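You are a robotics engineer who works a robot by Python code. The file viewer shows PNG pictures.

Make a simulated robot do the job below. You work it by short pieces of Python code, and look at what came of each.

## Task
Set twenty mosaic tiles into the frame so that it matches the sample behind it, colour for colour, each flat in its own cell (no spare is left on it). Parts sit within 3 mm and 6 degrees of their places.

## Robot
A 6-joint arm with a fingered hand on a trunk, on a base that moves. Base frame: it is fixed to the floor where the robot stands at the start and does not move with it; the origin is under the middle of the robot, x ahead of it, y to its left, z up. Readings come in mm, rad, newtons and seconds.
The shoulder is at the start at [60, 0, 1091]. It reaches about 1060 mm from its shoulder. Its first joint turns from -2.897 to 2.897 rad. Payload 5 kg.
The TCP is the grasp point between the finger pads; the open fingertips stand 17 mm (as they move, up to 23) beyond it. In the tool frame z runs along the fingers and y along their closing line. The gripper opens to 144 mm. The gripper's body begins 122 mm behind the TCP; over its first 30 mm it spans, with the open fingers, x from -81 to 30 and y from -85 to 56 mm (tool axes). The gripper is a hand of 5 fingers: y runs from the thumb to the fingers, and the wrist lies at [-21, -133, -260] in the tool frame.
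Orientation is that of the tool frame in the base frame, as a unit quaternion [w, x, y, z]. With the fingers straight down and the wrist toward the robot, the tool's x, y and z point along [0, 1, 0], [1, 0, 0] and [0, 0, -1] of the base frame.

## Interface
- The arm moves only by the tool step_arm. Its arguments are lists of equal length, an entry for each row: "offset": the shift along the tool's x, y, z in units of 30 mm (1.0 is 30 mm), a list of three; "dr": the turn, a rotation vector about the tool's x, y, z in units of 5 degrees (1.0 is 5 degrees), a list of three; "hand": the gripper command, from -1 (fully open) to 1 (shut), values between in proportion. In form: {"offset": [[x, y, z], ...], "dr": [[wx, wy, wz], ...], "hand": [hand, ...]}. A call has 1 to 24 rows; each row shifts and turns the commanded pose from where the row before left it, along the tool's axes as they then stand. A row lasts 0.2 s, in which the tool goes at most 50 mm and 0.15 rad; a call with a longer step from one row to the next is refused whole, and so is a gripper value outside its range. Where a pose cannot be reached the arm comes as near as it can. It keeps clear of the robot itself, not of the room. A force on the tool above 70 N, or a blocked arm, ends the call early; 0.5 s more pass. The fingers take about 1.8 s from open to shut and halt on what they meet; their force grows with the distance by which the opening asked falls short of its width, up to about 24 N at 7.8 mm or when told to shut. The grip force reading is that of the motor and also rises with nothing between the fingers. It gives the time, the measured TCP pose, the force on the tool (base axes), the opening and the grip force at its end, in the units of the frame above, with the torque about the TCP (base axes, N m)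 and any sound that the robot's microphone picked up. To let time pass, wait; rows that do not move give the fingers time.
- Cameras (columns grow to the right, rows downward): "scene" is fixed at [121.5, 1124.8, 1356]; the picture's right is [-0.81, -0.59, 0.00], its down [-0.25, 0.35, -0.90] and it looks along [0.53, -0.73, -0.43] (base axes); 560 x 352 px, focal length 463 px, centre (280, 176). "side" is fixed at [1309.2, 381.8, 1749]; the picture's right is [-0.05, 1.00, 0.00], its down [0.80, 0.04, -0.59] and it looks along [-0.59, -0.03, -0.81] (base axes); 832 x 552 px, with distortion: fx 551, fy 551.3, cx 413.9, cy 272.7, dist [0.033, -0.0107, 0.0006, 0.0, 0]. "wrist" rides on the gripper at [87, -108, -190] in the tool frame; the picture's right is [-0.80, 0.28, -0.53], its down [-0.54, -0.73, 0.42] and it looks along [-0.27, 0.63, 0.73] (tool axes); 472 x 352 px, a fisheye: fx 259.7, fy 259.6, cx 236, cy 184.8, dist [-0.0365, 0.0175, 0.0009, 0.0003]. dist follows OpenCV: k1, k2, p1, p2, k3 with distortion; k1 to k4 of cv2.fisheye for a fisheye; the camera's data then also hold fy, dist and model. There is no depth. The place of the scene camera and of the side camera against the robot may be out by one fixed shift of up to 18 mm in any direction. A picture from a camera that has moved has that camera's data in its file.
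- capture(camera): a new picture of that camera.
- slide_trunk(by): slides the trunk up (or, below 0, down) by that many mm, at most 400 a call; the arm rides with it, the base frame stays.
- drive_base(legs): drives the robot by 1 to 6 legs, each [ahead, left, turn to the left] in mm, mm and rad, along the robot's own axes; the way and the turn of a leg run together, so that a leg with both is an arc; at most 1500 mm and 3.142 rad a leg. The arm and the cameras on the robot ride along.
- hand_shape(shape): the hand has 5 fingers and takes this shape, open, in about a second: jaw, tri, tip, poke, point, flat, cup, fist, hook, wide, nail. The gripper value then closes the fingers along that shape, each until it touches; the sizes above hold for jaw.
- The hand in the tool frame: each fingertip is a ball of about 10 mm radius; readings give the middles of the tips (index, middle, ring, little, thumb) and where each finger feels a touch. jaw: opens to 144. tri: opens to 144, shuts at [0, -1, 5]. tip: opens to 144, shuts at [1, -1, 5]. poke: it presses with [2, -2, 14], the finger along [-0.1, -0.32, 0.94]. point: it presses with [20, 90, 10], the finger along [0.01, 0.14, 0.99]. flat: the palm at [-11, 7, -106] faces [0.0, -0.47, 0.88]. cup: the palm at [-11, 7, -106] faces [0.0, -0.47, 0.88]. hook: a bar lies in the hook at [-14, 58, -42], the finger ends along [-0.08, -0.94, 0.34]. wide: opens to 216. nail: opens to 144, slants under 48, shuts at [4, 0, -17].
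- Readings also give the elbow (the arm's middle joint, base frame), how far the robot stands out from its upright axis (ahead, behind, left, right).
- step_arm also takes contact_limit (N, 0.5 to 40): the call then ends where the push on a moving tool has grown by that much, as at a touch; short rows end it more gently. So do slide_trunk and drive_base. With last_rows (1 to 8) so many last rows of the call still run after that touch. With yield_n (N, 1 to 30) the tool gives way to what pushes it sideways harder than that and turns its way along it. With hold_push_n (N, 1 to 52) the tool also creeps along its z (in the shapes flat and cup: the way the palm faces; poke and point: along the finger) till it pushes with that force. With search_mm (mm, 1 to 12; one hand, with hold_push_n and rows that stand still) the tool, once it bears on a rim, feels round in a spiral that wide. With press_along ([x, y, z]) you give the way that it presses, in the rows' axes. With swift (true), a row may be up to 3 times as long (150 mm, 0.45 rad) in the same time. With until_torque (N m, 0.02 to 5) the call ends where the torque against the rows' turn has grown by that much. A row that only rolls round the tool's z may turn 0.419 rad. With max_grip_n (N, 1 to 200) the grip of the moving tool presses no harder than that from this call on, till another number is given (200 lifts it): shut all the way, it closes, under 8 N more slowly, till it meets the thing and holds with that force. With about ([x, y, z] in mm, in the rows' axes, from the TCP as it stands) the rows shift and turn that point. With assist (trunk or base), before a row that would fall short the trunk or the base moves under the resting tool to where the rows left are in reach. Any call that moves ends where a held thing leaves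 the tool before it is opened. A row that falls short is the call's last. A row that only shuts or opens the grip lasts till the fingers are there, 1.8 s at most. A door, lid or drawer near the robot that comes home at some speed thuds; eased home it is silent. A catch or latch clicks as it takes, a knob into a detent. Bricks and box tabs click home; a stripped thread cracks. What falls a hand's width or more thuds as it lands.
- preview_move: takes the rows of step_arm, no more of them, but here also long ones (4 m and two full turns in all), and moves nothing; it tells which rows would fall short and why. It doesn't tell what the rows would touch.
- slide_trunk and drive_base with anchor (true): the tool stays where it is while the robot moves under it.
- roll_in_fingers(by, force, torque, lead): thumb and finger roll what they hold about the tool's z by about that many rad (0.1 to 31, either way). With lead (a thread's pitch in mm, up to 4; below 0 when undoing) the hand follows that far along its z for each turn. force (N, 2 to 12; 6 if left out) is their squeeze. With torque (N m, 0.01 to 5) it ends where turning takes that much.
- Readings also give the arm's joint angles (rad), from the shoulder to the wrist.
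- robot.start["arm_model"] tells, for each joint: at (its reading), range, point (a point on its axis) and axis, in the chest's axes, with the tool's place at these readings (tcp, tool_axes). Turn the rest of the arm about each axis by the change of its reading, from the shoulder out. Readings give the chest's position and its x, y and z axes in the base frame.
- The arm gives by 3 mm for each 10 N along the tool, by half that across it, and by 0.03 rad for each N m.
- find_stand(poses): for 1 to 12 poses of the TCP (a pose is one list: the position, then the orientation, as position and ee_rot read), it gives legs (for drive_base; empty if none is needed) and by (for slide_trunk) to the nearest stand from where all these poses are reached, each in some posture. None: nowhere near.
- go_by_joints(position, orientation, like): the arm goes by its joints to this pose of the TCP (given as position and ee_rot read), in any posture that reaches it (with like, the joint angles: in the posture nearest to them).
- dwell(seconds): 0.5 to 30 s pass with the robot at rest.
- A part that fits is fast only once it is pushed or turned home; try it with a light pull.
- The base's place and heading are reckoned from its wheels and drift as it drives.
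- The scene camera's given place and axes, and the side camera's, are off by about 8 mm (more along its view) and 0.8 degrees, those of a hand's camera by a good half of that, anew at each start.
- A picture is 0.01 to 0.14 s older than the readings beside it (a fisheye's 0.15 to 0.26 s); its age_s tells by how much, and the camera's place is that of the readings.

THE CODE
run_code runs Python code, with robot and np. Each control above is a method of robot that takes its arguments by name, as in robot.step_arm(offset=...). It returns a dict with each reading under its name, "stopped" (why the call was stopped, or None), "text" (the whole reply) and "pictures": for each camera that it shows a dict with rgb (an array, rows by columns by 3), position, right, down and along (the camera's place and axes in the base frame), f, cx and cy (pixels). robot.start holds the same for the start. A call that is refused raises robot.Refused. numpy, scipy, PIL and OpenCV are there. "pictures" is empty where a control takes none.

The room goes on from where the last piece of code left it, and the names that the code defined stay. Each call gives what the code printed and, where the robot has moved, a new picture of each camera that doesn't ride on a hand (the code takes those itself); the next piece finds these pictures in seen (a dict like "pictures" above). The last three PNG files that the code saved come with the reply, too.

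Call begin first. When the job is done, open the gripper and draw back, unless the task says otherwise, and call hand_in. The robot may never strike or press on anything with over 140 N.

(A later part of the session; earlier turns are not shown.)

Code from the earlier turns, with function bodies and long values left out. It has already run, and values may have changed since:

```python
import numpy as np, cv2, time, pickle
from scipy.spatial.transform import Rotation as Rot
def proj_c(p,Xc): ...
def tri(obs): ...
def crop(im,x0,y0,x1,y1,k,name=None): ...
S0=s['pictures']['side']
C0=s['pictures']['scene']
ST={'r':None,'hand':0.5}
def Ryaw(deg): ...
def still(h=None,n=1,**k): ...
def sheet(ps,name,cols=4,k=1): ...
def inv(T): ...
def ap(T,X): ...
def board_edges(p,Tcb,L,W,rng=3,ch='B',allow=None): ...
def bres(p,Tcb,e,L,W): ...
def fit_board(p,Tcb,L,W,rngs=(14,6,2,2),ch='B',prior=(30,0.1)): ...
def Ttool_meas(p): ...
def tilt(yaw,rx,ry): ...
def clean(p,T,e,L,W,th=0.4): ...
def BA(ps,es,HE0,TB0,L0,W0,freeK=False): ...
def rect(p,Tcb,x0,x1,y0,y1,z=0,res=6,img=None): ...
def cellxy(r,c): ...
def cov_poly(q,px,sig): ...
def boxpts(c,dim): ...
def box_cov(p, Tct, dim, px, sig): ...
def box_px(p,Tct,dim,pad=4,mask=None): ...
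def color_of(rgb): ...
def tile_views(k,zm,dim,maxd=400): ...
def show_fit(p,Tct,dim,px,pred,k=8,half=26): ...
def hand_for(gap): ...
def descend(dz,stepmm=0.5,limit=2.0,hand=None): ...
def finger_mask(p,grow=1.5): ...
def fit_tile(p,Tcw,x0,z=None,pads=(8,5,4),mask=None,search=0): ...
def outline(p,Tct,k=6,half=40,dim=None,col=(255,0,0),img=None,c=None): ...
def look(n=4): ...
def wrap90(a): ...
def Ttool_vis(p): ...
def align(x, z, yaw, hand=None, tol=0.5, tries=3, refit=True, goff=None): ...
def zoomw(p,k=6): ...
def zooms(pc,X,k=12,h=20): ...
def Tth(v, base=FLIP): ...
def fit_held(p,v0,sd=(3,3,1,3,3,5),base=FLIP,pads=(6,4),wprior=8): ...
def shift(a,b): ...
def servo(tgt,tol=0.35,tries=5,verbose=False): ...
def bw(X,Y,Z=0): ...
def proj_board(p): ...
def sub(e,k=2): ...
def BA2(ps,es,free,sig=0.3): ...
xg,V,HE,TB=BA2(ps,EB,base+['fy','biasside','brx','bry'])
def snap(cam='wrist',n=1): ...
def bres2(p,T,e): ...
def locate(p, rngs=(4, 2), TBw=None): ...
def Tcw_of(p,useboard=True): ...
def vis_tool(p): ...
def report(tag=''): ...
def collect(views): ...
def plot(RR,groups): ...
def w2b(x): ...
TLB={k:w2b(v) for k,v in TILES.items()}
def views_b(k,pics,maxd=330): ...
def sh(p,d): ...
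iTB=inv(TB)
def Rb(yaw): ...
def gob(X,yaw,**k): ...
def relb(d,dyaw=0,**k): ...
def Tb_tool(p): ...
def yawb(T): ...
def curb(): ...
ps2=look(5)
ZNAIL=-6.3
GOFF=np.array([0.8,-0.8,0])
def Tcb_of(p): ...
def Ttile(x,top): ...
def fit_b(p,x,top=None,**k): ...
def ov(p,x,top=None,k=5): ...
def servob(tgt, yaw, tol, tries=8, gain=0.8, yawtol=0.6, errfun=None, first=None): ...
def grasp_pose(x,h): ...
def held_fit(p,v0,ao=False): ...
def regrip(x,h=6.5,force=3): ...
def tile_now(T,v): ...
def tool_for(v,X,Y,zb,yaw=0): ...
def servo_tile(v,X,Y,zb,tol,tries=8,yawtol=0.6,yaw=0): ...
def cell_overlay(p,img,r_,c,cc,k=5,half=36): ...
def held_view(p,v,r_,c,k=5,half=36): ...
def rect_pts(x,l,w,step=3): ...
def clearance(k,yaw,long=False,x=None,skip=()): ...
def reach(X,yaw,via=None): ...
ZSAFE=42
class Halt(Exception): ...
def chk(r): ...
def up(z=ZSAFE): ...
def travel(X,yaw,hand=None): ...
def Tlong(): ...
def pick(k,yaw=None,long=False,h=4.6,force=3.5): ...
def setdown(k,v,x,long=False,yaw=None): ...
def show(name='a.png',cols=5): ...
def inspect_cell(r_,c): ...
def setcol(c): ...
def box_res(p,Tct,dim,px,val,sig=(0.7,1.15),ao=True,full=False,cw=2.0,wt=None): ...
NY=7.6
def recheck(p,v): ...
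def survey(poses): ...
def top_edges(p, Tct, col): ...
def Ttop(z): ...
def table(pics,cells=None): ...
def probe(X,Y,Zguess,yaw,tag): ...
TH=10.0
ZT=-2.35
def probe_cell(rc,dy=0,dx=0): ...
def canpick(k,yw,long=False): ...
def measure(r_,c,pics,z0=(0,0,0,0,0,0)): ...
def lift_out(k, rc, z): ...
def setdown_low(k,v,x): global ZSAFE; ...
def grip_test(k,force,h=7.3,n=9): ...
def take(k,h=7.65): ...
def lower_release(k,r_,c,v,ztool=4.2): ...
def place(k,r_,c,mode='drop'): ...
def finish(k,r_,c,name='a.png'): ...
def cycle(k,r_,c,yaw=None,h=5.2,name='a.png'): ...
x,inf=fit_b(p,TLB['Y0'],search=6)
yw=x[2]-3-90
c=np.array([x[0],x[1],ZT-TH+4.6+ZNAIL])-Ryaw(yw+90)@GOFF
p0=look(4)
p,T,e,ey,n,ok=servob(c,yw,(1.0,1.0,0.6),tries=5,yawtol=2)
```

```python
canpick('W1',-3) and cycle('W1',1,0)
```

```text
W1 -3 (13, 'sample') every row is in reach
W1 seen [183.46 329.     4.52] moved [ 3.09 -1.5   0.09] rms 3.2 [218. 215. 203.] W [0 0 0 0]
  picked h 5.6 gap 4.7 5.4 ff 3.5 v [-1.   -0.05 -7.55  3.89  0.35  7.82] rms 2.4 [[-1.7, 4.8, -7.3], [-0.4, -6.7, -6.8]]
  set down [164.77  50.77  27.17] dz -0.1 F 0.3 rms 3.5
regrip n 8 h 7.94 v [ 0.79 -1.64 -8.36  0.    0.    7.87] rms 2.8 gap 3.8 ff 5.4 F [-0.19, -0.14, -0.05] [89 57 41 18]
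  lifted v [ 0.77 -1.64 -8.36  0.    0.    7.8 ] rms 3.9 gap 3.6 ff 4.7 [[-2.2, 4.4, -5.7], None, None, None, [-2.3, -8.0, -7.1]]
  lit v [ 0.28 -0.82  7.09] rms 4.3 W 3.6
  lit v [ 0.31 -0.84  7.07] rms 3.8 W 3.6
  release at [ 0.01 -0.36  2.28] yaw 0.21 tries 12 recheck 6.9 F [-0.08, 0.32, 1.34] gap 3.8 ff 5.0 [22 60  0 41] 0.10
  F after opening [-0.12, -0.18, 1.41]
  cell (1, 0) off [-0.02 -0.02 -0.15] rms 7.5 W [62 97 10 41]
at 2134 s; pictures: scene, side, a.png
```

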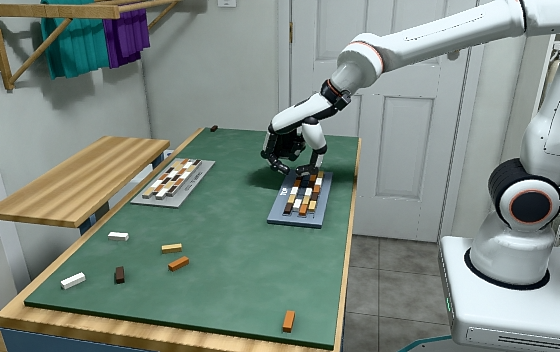

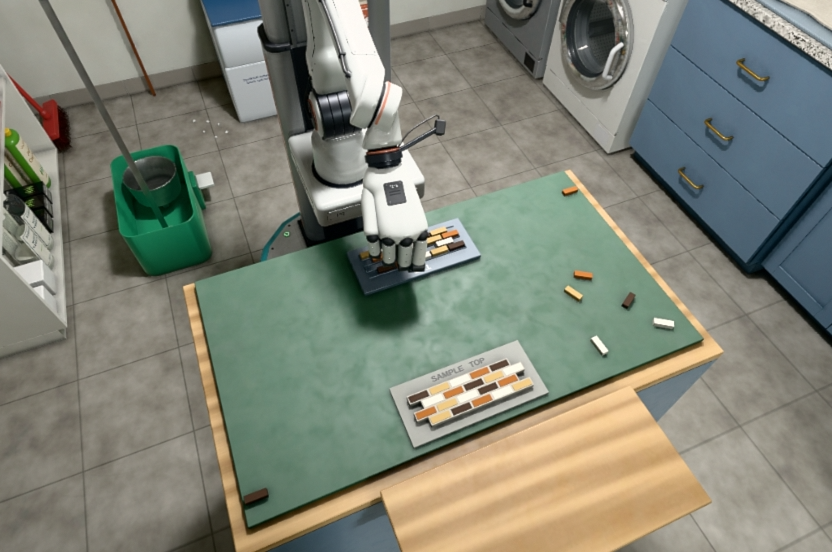

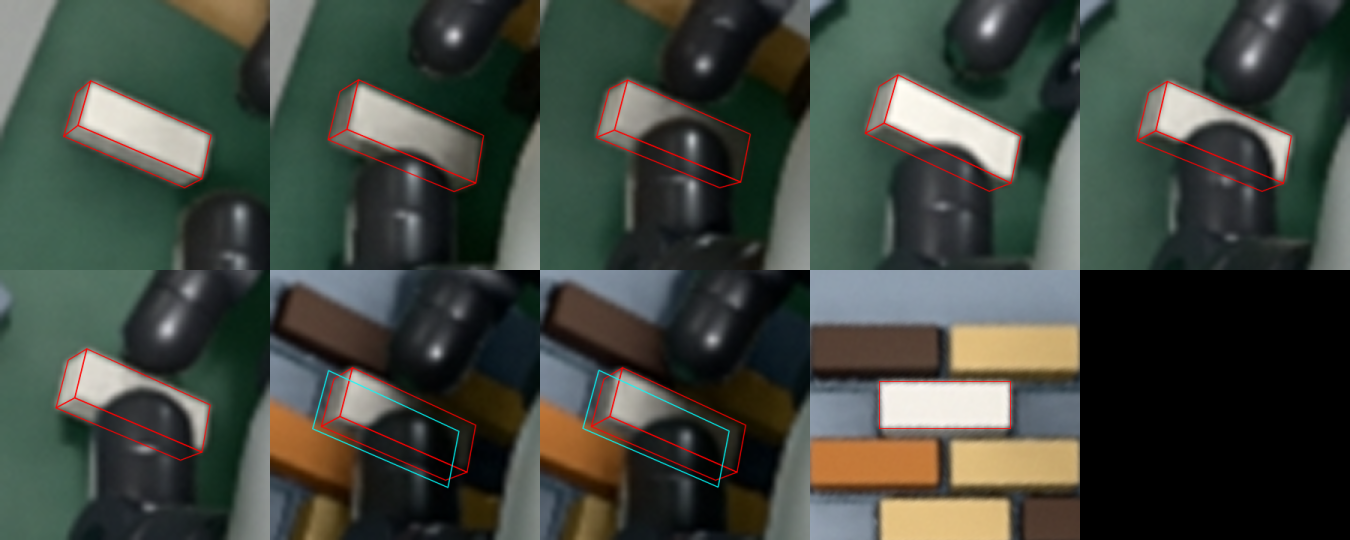

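```python
def shift_long(k,yw,dest,ydest):
    setcol(k[0]); ST['ims']=[]
    try:
        if not canpick(k,yw,True): return False
        v=pick(k,yw,long=True,h=4.5); setdown(k,v,np.array(dest,float),long=True,yaw=ydest); up(); ok=True
    except Halt as ex: print('HALT',ex); ok=False
    if ST['ims']: sheet([cv2.resize(i,(270,270),interpolation=cv2.INTER_AREA) for i in ST['ims']],'a.png',4)
    return ok
shift_long('O5',54,[-60,160,-5],82) and cycle('O5',1,1,name='b.png')
```

```text
O5 54 (18, 'D5') every row is in reach
O5 seen [-290.1   172.91  -32.67] moved [-1.17  0.61  0.45] rms 2.5 [177. 107.  47.] O [0 0 0 0]
  picked h 3.7 gap 28.4 28.1 ff 3.5 v [  0.74  -1.49 -11.56   2.88   7.61   4.8 ] rms 2.1 [[2.7, 15.3, -13.6], [-1.7, -19.0, -8.5]]
  set down [-59.54 159.82  -5.01] dz 0.4 F 0.1 rms 3.9
O5 seen [-59.44 159.57  -4.64] moved [ 0.1  -0.25  0.36] rms 2.2 [131.  77.  22.] O [78  0  0  6]
  picked h 6.1 gap 4.7 4.5 ff 3.6 v [ -0.01  -1.75 -10.19   6.85   0.1    9.27] rms 2.5 [[-1.4, 4.2, -7.2], [-2.8, -8.0, -7.3]]
  set down [166.31  49.92  27.46] dz -0.0 F -0.4 rms 3.1
regrip n 1 h 7.35 v [ 1.1  -1.75 -8.94  0.    0.    7.7 ] rms 3.4 gap 4.0 ff 4.9 F [0.07, 0.07, -0.09] [89 60 41 18]
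  lifted v [ 0.41 -0.84 -8.94 -0.   -0.    9.09] rms 4.2 gap 3.5 ff 5.2 [[-1.3, 5.4, -6.8], None, None, None, [-2.6, -7.0, -7.6]]
  lit v [ 0.61 -1.13  8.11] rms 4.2 O 3.5
  lit v [ 0.59 -1.14  8.38] rms 3.8 O 3.5
  release at [ 0.14 -0.    2.98] yaw 0.17 tries 5 recheck 7.5 F [0.19, -0.38, 2.74] gap 3.7 ff 5.7 [37 55  0 41] 0.18
  F after opening [-0.41, -0.52, 3.24]
  cell (1, 1) off [-0.21  0.11  1.07] rms 7.2 O [84 91 10 30]
at 2235 s; pictures: scene, side, a.png, b.png
```

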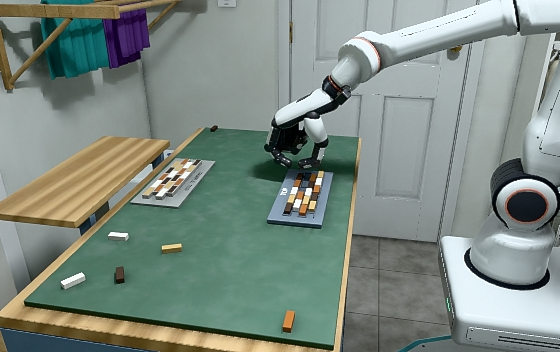

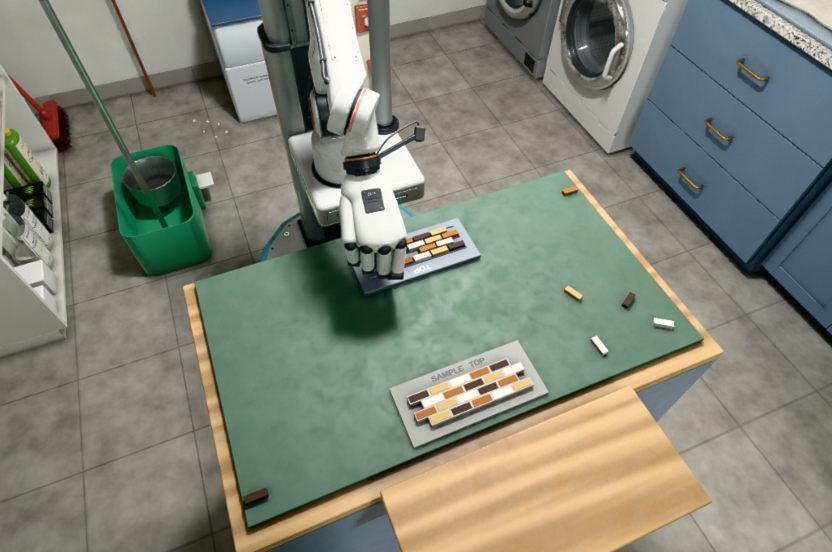

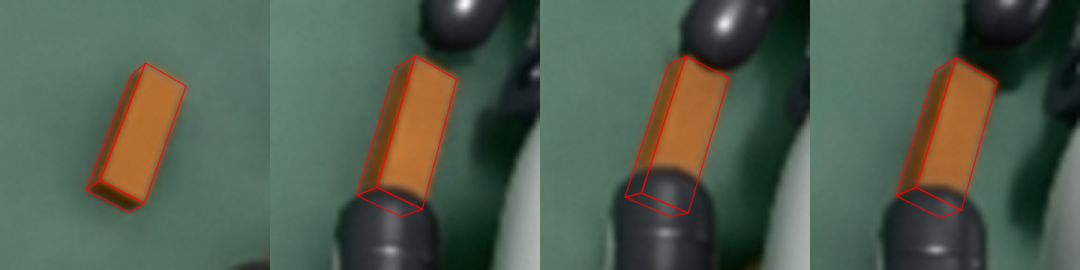

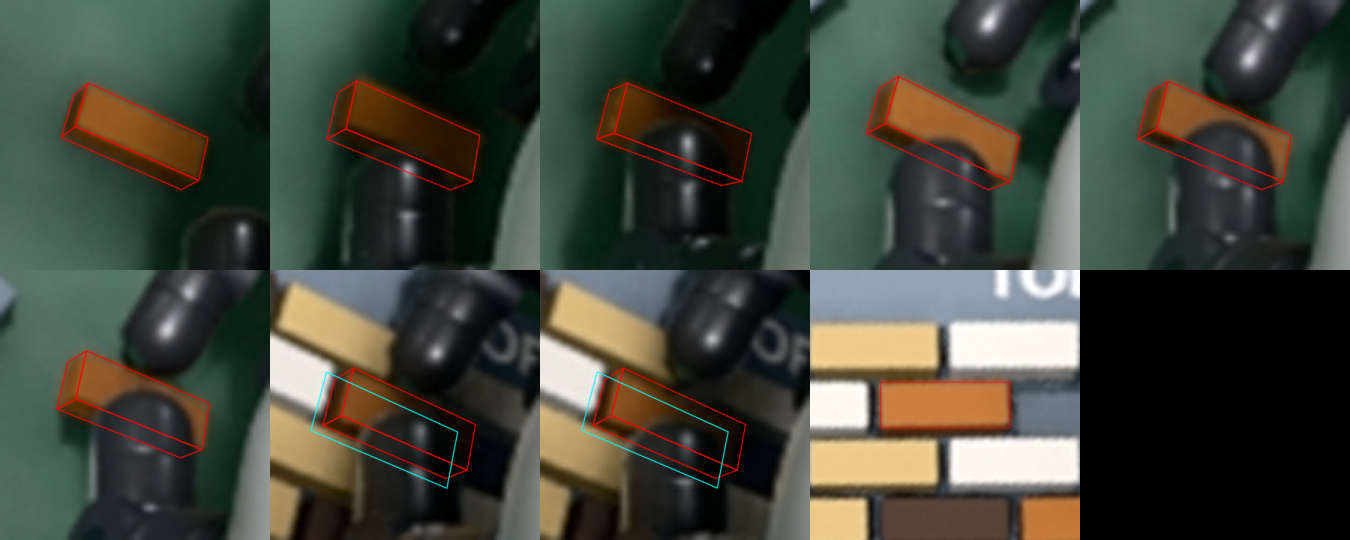

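```python
travel([-290,235,0],22,hand=hand_for(22)); p=look(4); ims=[]
for k in ('D5','W5','Y3','W4'):
    setcol(k[0]); q=proj_c(p,ap(Tcb_of(p),[[*TLB[k][:2],0]]))[0]
    if q.min()<15 or q[1]>337 or finger_mask(p,6)[int(q[1]),int(q[0])]: print(k,'hidden'); continue
    x,inf=fit_b(p,TLB[k],search=6); print(k,x,x-TLB[k],inf['rms']); ims.append(ov(p,x))
    if inf['rms']<6: TLB[k]=x
sheet(ims,'b.png',4)
yw=TLB['D5'][2]-NY
if canpick('D5',yw): cycle('D5',1,2,h=5.8)
```

```text
D5 [-336.7   255.92   30.1 ] [-1.29  1.37 -4.44] 1.752464314397138
W5 [-365.32  322.8   -34.01] [-0.21  1.57 -0.38] 2.8189861195727537
Y3 hidden
W4 hidden
D5 22.49664842125555 (0, 'W5') every row is in reach
DEV [ 3.52 -1.84  2.17]
D5 seen [-336.96  256.52   29.94] moved [-0.25  0.6  -0.15] rms 1.5 [62. 42. 30.] D [0 0 0 0]
  picked h 6.3 gap 5.1 4.5 ff 3.6 v [  1.88  -0.71 -10.07   3.23  -1.3    8.24] rms 2.5 [[-1.8, 4.8, -7.5], [-1.6, -6.9, -6.2]]
DEV [-4.24 -1.85 -0.28]
  set down [162.63  48.78  28.86] dz 0.2 F 0.1 rms 2.4
regrip n 3 h 7.56 v [ 1.29 -0.81 -8.74  0.    0.    6.28] rms 2.2 gap 5.3 ff 5.3 F [-0.02, 0.16, -0.05] [89 67 41 22]
  lifted v [ 1.28 -0.84 -8.74  0.   -0.    6.65] rms 2.8 gap 5.3 ff 5.6 [[-0.8, 3.4, -7.0], None, None, None, [-3.1, -8.9, -6.6]]
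  lit v [ 1.27 -0.26  3.95] rms 2.5 D 4.6
  lit v [ 1.21 -0.32  4.07] rms 2.5 D 4.3
  release at [0.24 0.01 2.78] yaw 0.06 tries 8 recheck 4.9 F [0.33, 0.02, 1.46] gap 3.5 ff 5.6 [45 61  0 41] 0.11
  F after opening [0.43, 0.04, 2.59]
  cell (1, 2) off [-0.14 -0.    0.34] rms 6.5 D [95 76  8  9]
at 2314 s; pictures: scene, side, b.png, a.png
```

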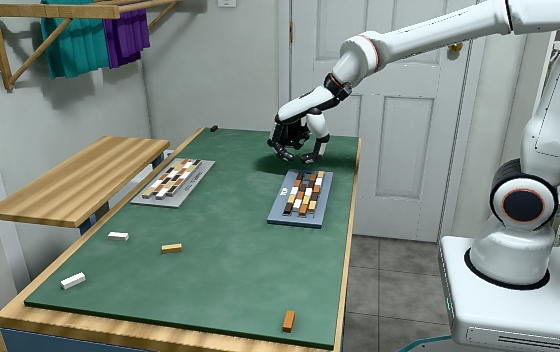

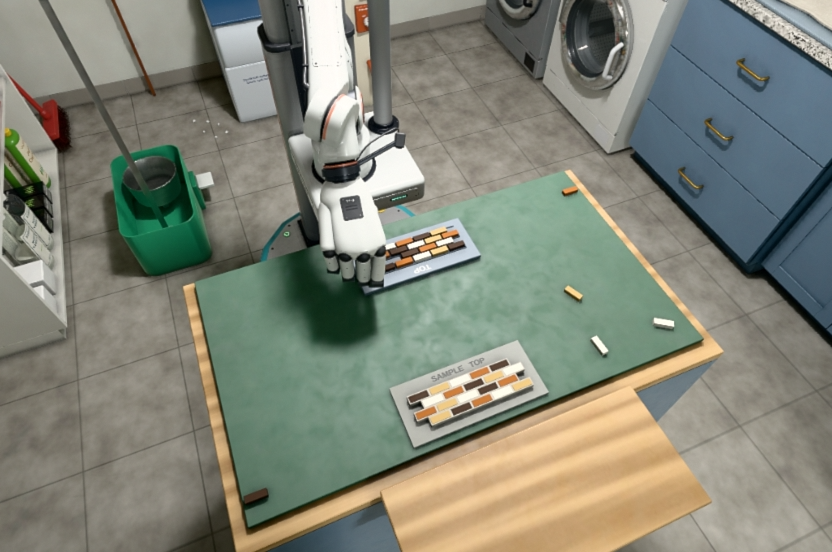

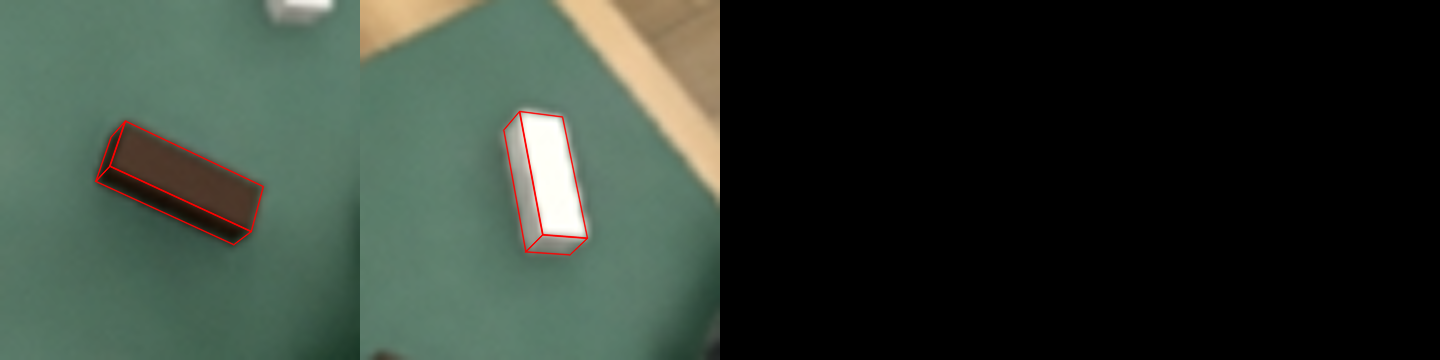

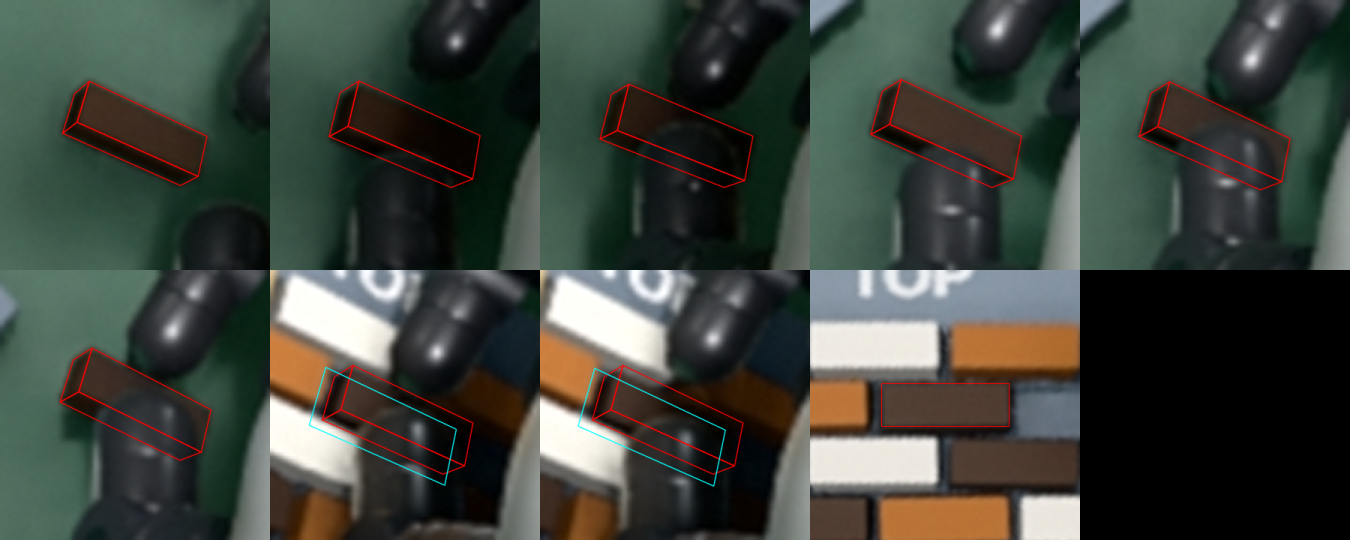

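```python
shift_long('Y3',21,[-40,160,-5],82) and cycle('Y3',1,3,name='b.png')
```

```text
Y3 21 (38, 'W4') every row is in reach
Y3 seen [-248.51  203.66  -66.05] moved [-0.55  1.88 -0.16] rms 2.3 [204. 173. 114.] Y [0 0 0 0]
  picked h 5.2 gap 28.3 28.0 ff 3.5 v [  2.56  -1.76 -10.94   9.2    2.29   2.17] rms 2.4 [[-3.6, 17.3, -7.8], [-2.5, -17.7, -7.0]]
  set down [-40.03 160.39  -6.34] dz 0.4 F 2.1 rms 3.5
Y3 seen [-40.08 160.59  -6.39] moved [-0.05  0.2  -0.06] rms 2.2 [166. 139.  85.] Y [97  0  1  8]
  picked h 5.7 gap 5.2 4.6 ff 3.7 v [  0.67  -2.06 -10.12   3.39  -3.69   5.94] rms 2.5 [[-0.6, 3.3, -7.0], [-2.3, -8.2, -7.6]]
  set down [163.43  49.84  26.45] dz 0.1 F 0.2 rms 2.7
regrip n 4 h 7.39 v [ 1.13 -1.32 -8.91  0.    0.    7.64] rms 3.1 gap 3.9 ff 4.7 F [-0.56, 0.11, 0.27] [89 57 41 17]
  lifted v [ 0.91 -0.64 -8.91 -0.   -0.    4.75] rms 3.5 gap 3.6 ff 5.0 [[-1.0, 4.3, -7.9], None, None, None, [-2.0, -6.9, -7.1]]
  lit v [ 1.36 -0.96  3.63] rms 3.9 Y 3.6
  lit v [ 1.21 -0.99  5.31] rms 4.3 Y 3.5
  release at [-0.36  0.02  2.71] yaw 0.14 tries 9 recheck 4.1 F [0.29, -0.67, 1.01] gap 4.8 ff 5.2 [58 72  0 41] 0.08
  F after opening [0.13, 0.02, 1.82]
  cell (1, 3) off [-0.18  0.43  0.05] rms 5.0 Y [93 61 41  0]
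at 2420 s; pictures: scene, side, a.png, b.png
```

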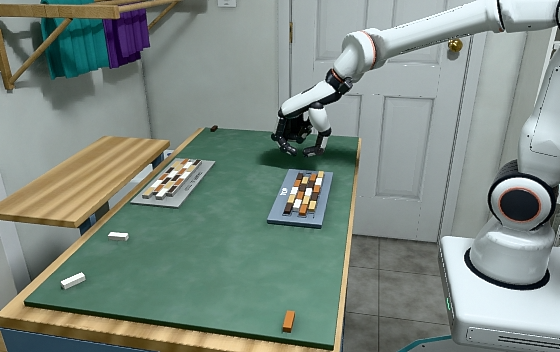

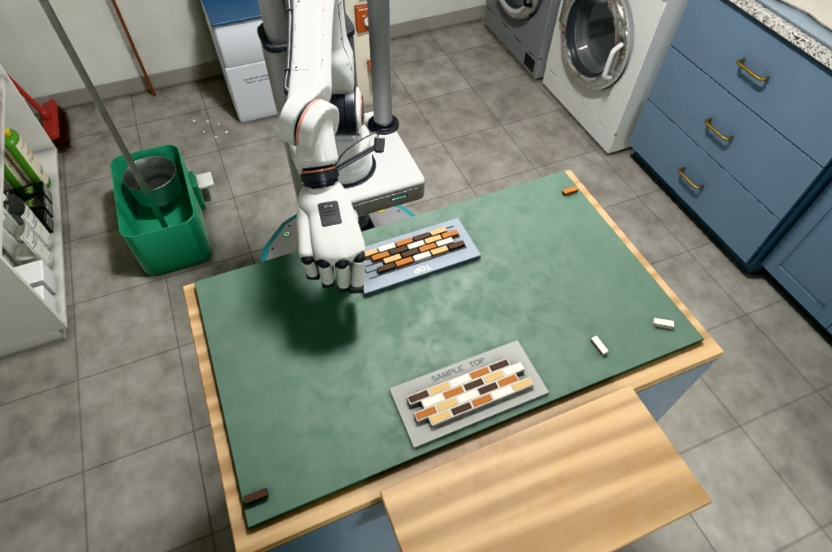

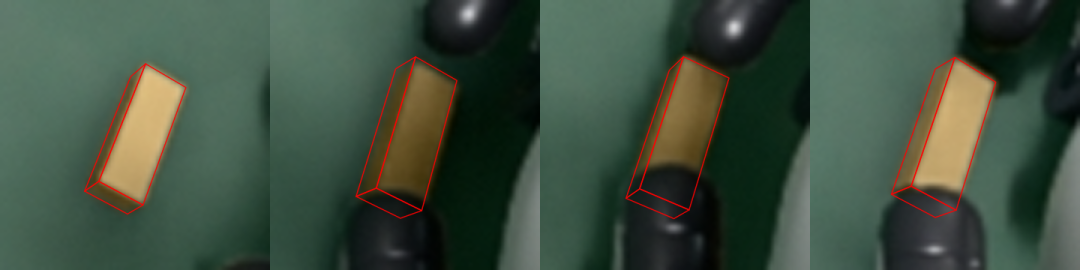

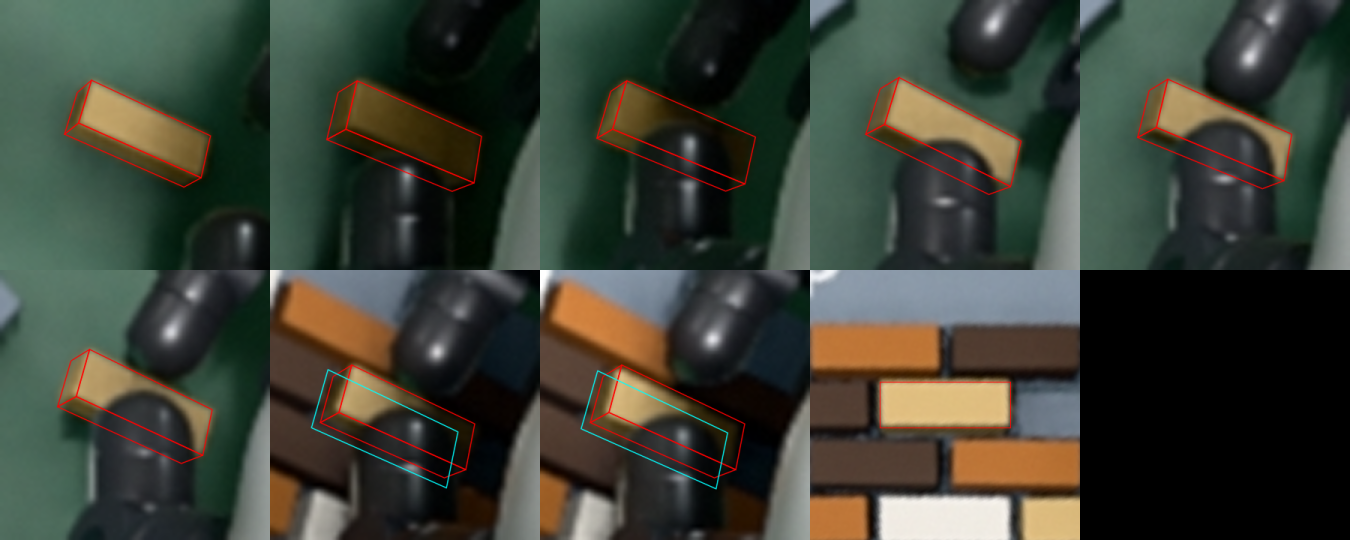

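```python
for u,v_ in [((630,386.5),(75,222)),((381,492),(170,140.5))]:
    X,res=tri([(S0,u),(C0,v_)]); dd=Rot.from_euler('z',0.7,degrees=True).apply(X-[618.1,347.1,875]); print(X,res,ap(iTB,np.array([623.8,357.5,882.3])+dd))
```

```text
[897.66 726.72 890.32] [2.5888166387736717, 2.2014850627135267] [-226.29  413.35   12.16]
[1085.23  321.3   891.66] [0.5137365494507089, 0.27161678314708737] [220.43 412.59  11.98]
at 2420 s; pictures: none, as the robot has not moved
```

```python
shift_long('W4',0,[-40,160,-10],77) and cycle('W4',1,4,name='b.png')
```

```text
W4 0 (101, 'W5') every row is in reach
W4 seen [-228.71  317.77  -86.64] moved [1.34 0.85 0.02] rms 3.0 [233. 229. 217.] W [0 0 0 0]
  picked h 4.5 gap 27.2 25.9 ff 3.0 v [-2.15  4.06 -0.01  3.72  1.67  2.59] rms 2.6 [[-1.9, 15.5, -6.6], [-2.7, -18.7, -6.0]]
  set down [-40.25 158.92  -9.67] dz 1.0 F 1.4 rms 3.8
W4 seen [-40.21 158.99 -10.08] moved [ 0.04  0.08 -0.41] rms 2.8 [189. 186. 176.] W [90  0  5  5]
  picked h 5.6 gap 5.8 4.7 ff 3.4 v [  0.62   0.72  -6.71   0.43 -20.96   4.35] rms 2.5 [[-0.8, 5.3, -7.8], [-1.7, -6.4, -7.2]]
  set down [165.31  51.29  26.44] dz 0.2 F 0.3 rms 3.3
regrip n 6 h 7.43 v [ 0.54 -1.3  -8.87  0.    0.    7.16] rms 3.5 gap 4.1 ff 5.1 F [0.04, 0.02, 0.05] [90 55 41 18]
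  lifted v [ 0.77 -0.42 -8.87 -0.    0.    7.78] rms 4.7 gap 3.9 ff 4.6 [[-1.6, 5.4, -5.4], None, None, None, [-1.5, -7.4, -7.0]]
  lit v [ 0.81 -0.99  5.13] rms 3.5 W 2.9
  lit v [ 0.51 -1.41  7.92] rms 4.6 W 4.4
  release at [0.1  0.1  3.25] yaw -0.14 tries 3 recheck 7.7 F [0.29, -0.08, 1.28] gap 4.1 ff 4.5 [75 76  0 28] 0.07
  F after opening [1.13, 0.37, 2.51]
  cell (1, 4) off [-0.07  0.16 -0.45] rms 5.6 W [78 46 41  0]
at 2521 s; pictures: scene, side, a.png, b.png
```

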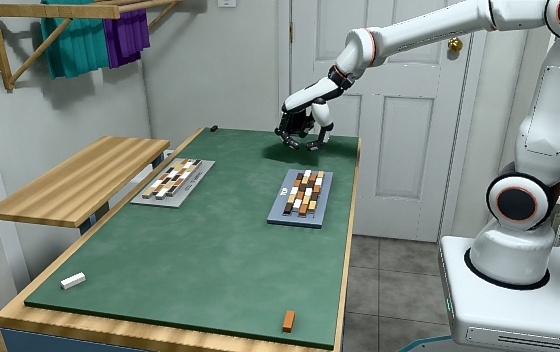

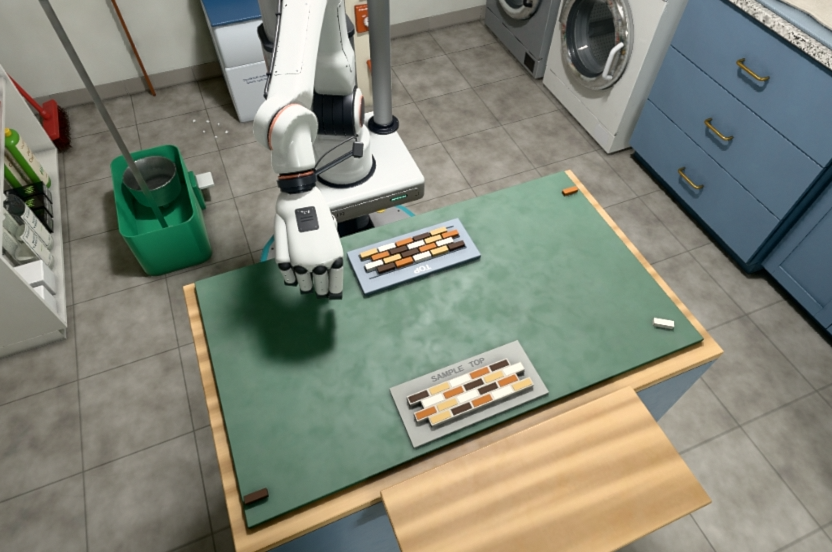

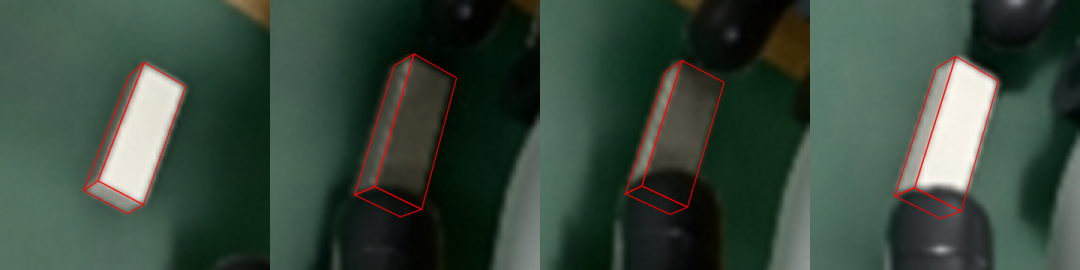

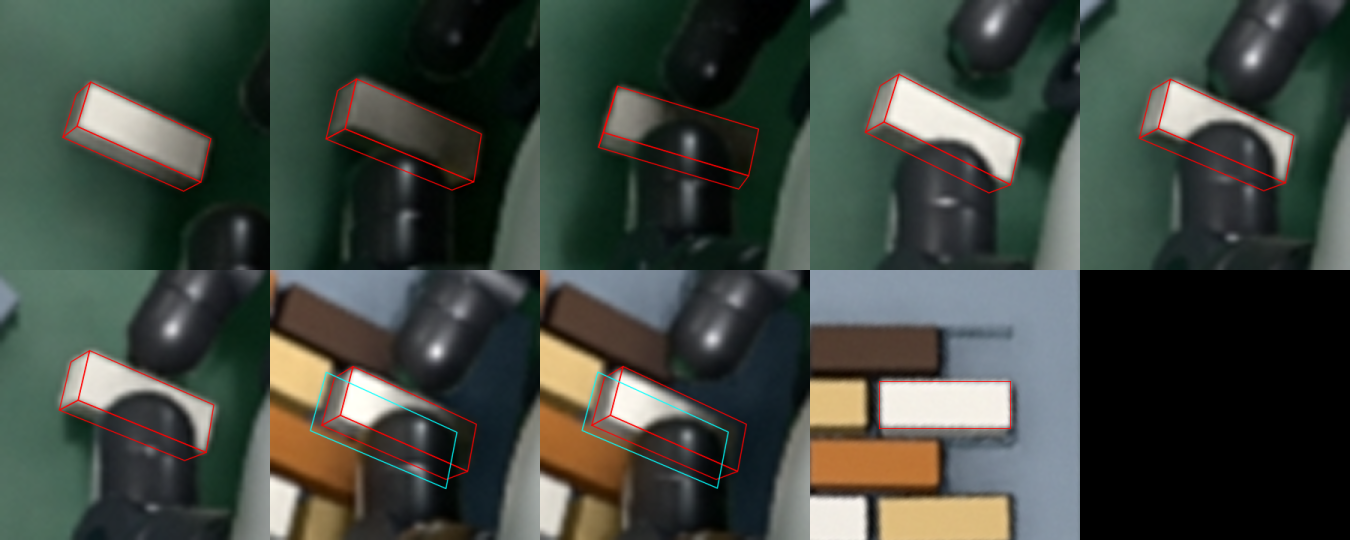

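```python
PR={}
for rc in [(1,4),(1,3),(1,2),(1,1),(1,0),(3,0),(3,1),(3,2),(3,3),(3,4)]: PR[rc]=probe_cell(rc)
up()
```

```text
(1, 4) W 5.19/0.0 3.84/0.7 4.50/0.1 3.71/1.7 3.72/1.9
(1, 3) Y 5.81/-0.1 4.90/-0.1 4.52/0.3 3.71/1.7 3.72/1.9
(1, 2) D 4.04/-0.1 4.01/0.5 3.79/0.8 3.80/0.9 3.13/2.7
(1, 1) O 3.59/1.1 3.61/1.1 3.67/1.4 3.65/1.2 3.11/2.4
(1, 0) W 6.19/-0.1 4.65/-0.1 4.67/-0.0 4.39/0.0 3.53/2.9
(3, 0) Y 5.20/0.0 4.00/0.8 3.98/0.7 3.88/0.7 3.56/2.3
(3, 1) D 4.15/0.5 3.92/0.3 3.95/0.3 3.92/0.3 3.14/2.5
(3, 2) O 4.04/0.7 4.03/0.6 4.00/0.8 4.00/0.8 3.56/2.5
(3, 3) W 4.30/-0.1 3.57/1.3 3.51/1.1 3.55/1.0 3.15/2.0
(3, 4) Y 4.71/0.1 4.43/0.1 4.13/-0.2 4.10/-0.2 3.55/2.2
at 2693 s; pictures: scene, side
```

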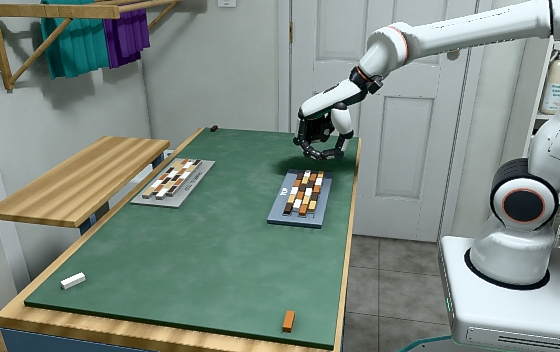

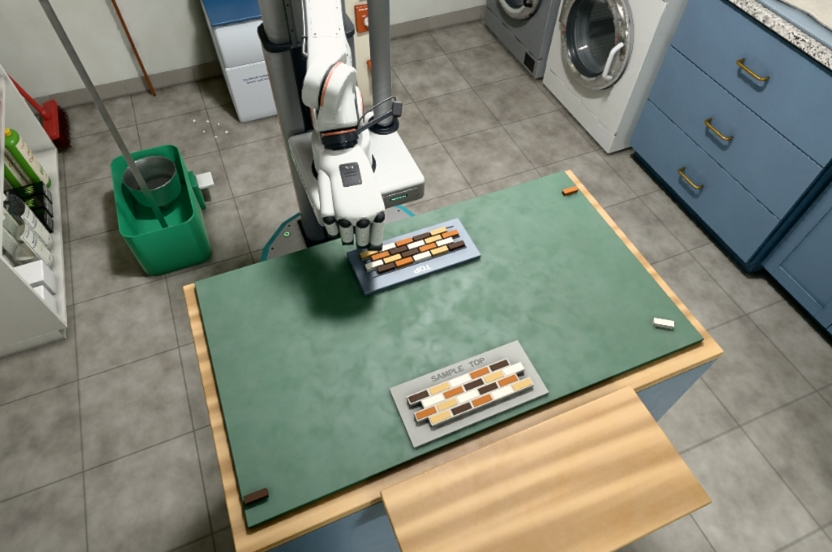

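```python
still(hand_for(20),4)
SV=survey([(175,-10,45,-8),(140,10,45,-8),(130,90,50,0),(40,-10,45,-8),(40,95,50,30),(90,120,50,50),(-20,130,50,80),(-110,110,45,100),(-140,20,45,105),(-20,60,45,110)])
tb=table(SV)
best=SV[4]; a=rect(best,Tcb_of(best),-130,130,-60,60,z=10,res=4)
b=rect(ps2,Tcb_of(ps2),-104,156,262,382,z=0,res=4)[::-1,::-1]
sheet([a,b],'a.png',1)
sheet([rect(p,Tcb_of(p),-112,112,-42,32,z=10,res=4) for p in [SV[i] for i in (1,3,5,6,7,9)]],'b.png',2)
```

```text
(0, 0) D dx,dy,top,roll,pitch,yaw [ 0.27 -0.05 10.61  3.15 -0.74 -0.32] views 7 rms 0.51
(0, 1) Y dx,dy,top,roll,pitch,yaw [-0.07 -0.04 10.57 -2.34  0.18  0.3 ] views 9 rms 0.15
(0, 2) W dx,dy,top,roll,pitch,yaw [ 0.02  0.15 10.75 -1.93  0.05  0.14] views 9 rms 0.17
(0, 3) O dx,dy,top,roll,pitch,yaw [-0.01 -0.23 10.61 -4.44  0.5  -0.02] views 9 rms 0.16
(0, 4) D dx,dy,top,roll,pitch,yaw [-0.04 -0.53 11.23  2.33  1.53  0.25] views 7 rms 0.42
(1, 0) W dx,dy,top,roll,pitch,yaw [ 0.17 -0.2  10.66  0.99 -0.37 -0.23] views 7 rms 0.17
(1, 1) O dx,dy,top,roll,pitch,yaw [-0.11 -0.08 10.65 -1.96  0.6   0.87] views 8 rms 0.16
(1, 2) D dx,dy,top,roll,pitch,yaw [-0.   -0.22 10.74 -0.34  0.86  0.44] views 9 rms 0.32
(1, 3) Y dx,dy,top,roll,pitch,yaw [-0.37  0.13 11.07  0.37 -0.08  0.03] views 7 rms 0.16
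(1, 4) W dx,dy,top,roll,pitch,yaw [-0.18 -0.08 10.92  0.3   1.62 -0.17] views 6 rms 0.14
(2, 0) O dx,dy,top,roll,pitch,yaw [ 0.09  0.09 10.38 -0.52 -0.51 -0.17] views 7 rms 0.18
(2, 1) Y dx,dy,top,roll,pitch,yaw [-0.18 -0.16 10.74 -1.65 -0.59  0.36] views 8 rms 0.16
(2, 2) W dx,dy,top,roll,pitch,yaw [-0.18  0.24 10.96  0.    0.    0.1 ] views 9 rms 0.15
(2, 3) D dx,dy,top,roll,pitch,yaw [-0.44 -0.12 10.7  -2.8   1.67 -0.67] views 7 rms 0.33
(2, 4) O dx,dy,top,roll,pitch,yaw [ 0.02 -0.19 10.9  -3.49  0.64 -0.61] views 6 rms 0.17
(3, 0) Y dx,dy,top,roll,pitch,yaw [ 0.36 -0.09 10.54  1.25 -0.37  0.08] views 7 rms 0.15
(3, 1) D dx,dy,top,roll,pitch,yaw [ 0.16  0.02 10.78 -3.92 -0.45  0.42] views 8 rms 0.39
(3, 2) O dx,dy,top,roll,pitch,yaw [-0.15  0.09 10.59  2.36  0.83  1.25] views 8 rms 0.22
(3, 3) W dx,dy,top,roll,pitch,yaw [-0.41  0.13 10.77  4.56  0.07 -0.19] views 6 rms 0.19
(3, 4) Y dx,dy,top,roll,pitch,yaw [-0.46 -0.08 10.55  2.51  1.05  0.99] views 4 rms 0.15
at 2727 s; pictures: scene, side, a.png, b.png
```

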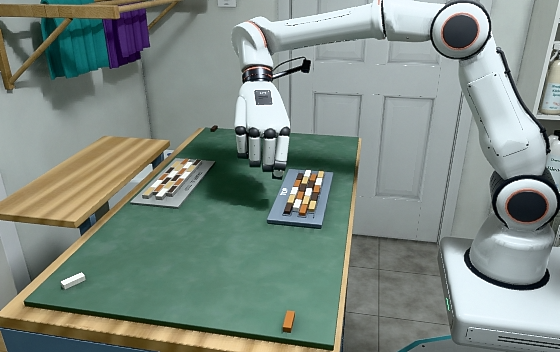

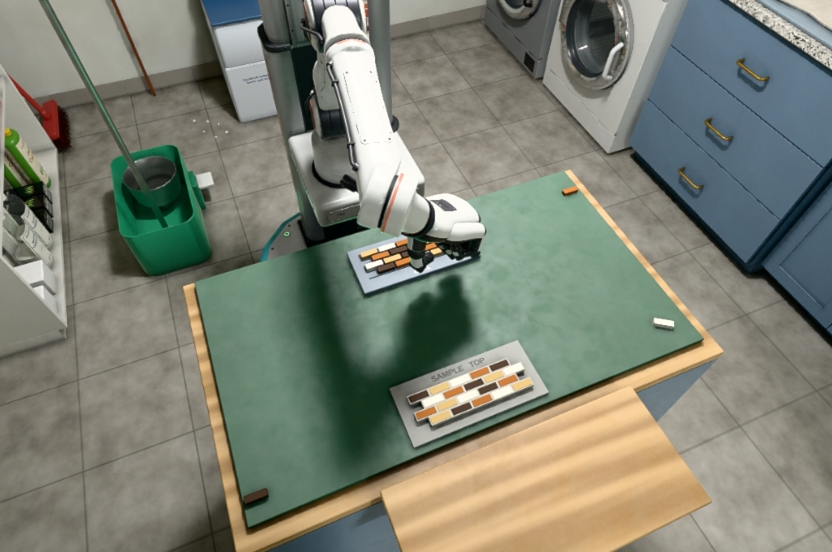

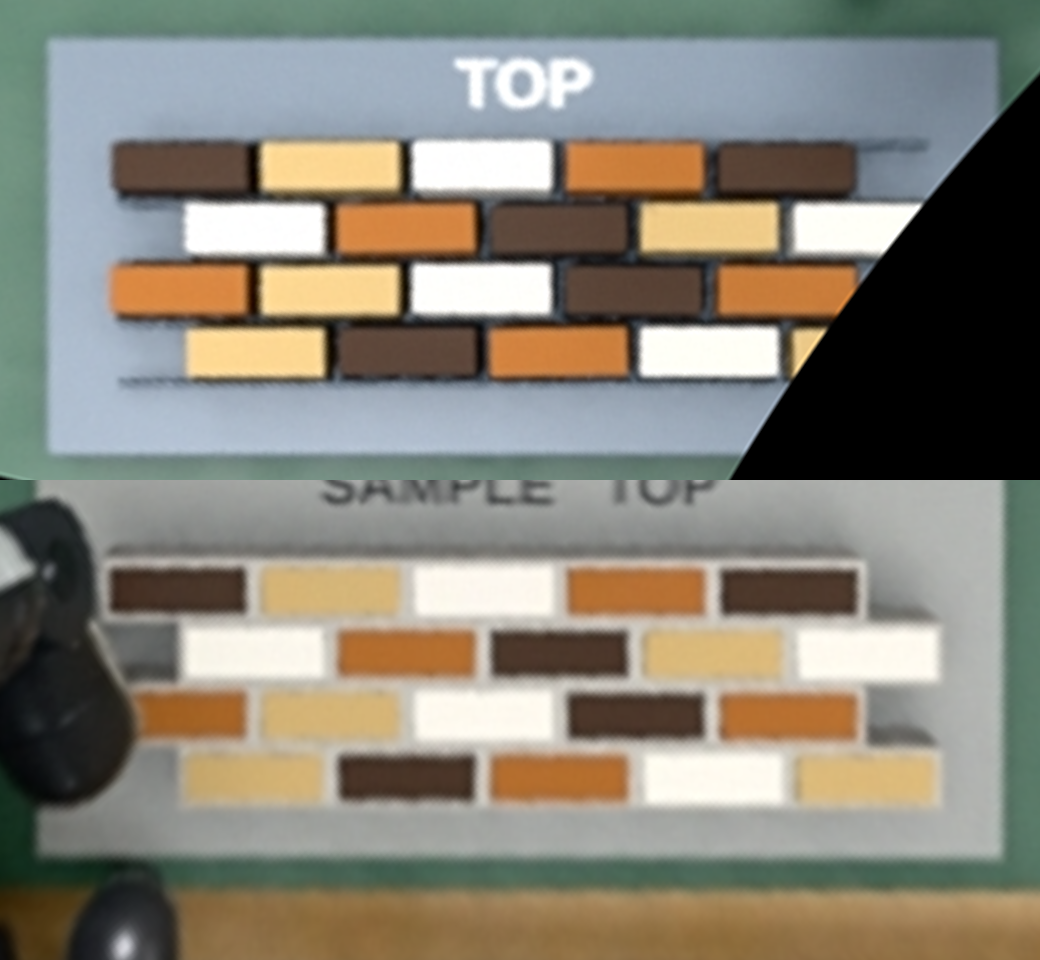

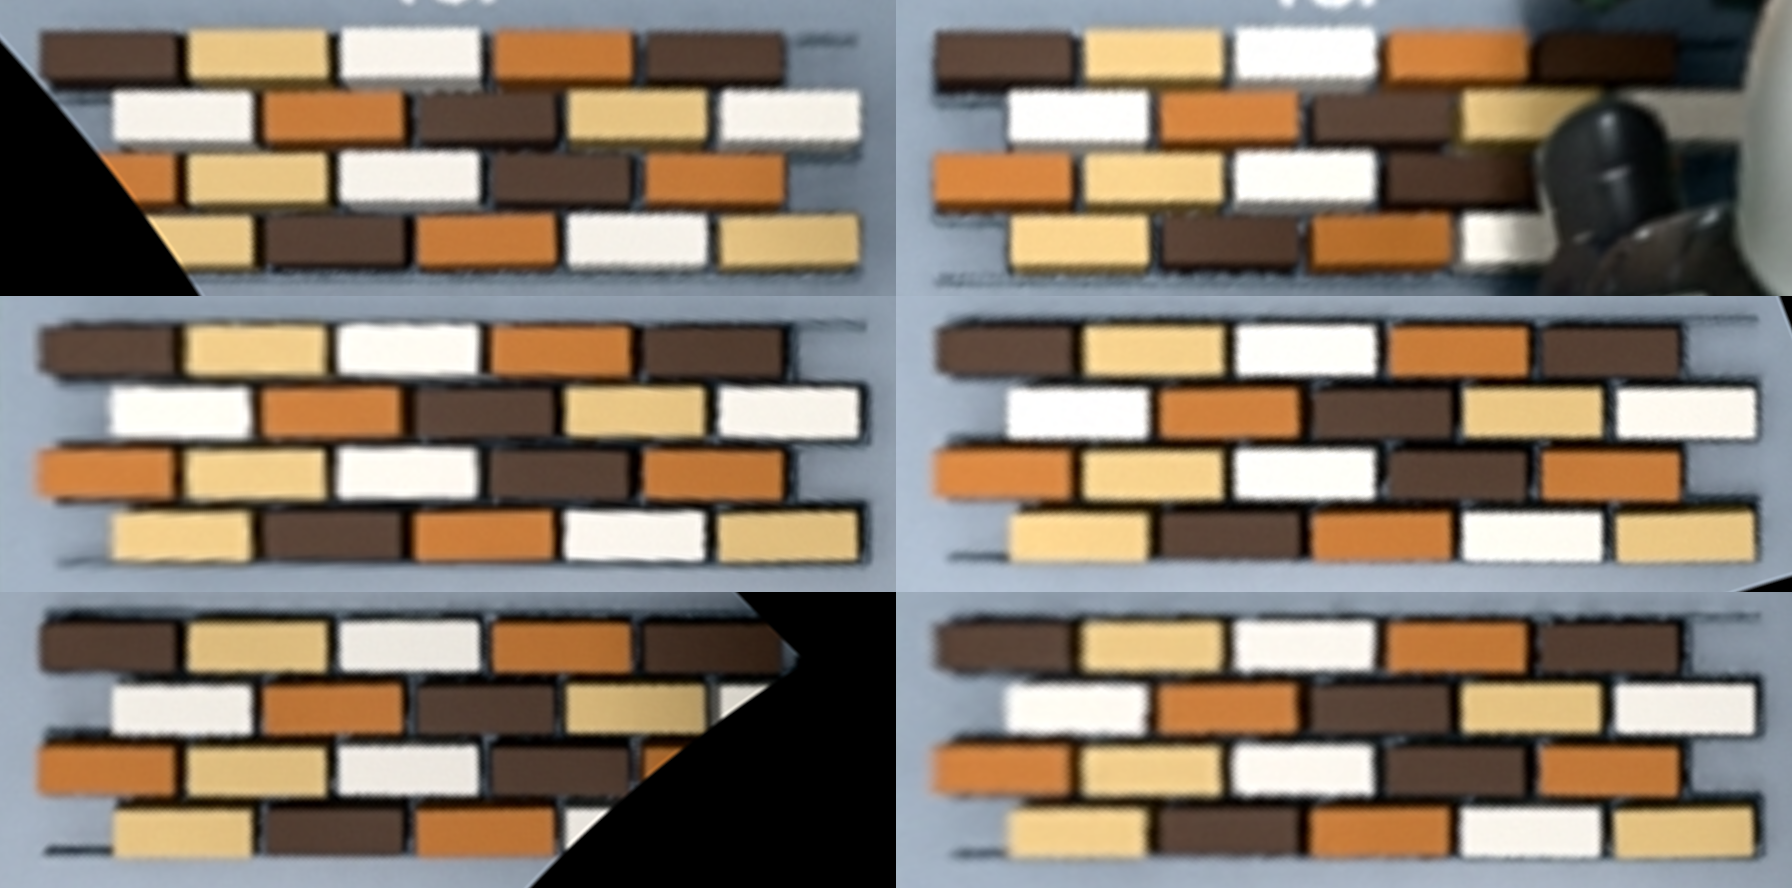

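```python
chk(relb([0,0,60],step=20)); chk(gob([60,40,190],0,step=30))
r=robot.hand_shape(shape='jaw'); ST['r']=r; still(-1,8)
r=robot.drive_base(legs=[[-180,0,0]]); print(r['stopped'],r['position'],r['finger_gap'],r['force'])
r=robot.dwell(seconds=2)
Sn=robot.capture(camera='side')['pictures']['side']
for nm,(x0,y0,x1,y1) in {'dark spare':(236,480,276,512),'orange spare':(552,176,588,206),'white spare':(646,308,682,340),'sample':(385,335,555,455),'frame corner':(350,268,420,305)}.items():
    print(nm,np.round(shift(S0['rgb'][y0:y1,x0:x1],Sn['rgb'][y0:y1,x0:x1])[0],2))
sheet([crop(Sn['rgb'],335,205,495,305,5).rotate(180),crop(Sn['rgb'],390,345,550,445,5)],'a.png',2)
```

```text
None [518.5, 241.8, 1073.9] 138.7 [0.9, -0.2, -1.3]
dark spare [-0.01  0.04]
orange spare [-0.02 -0.07]
white spare [ 0.   -0.03]
sample [ 0.04 -0.02]
frame corner [ 0.5  -0.27]
at 2738 s; pictures: scene, side, a.png
```

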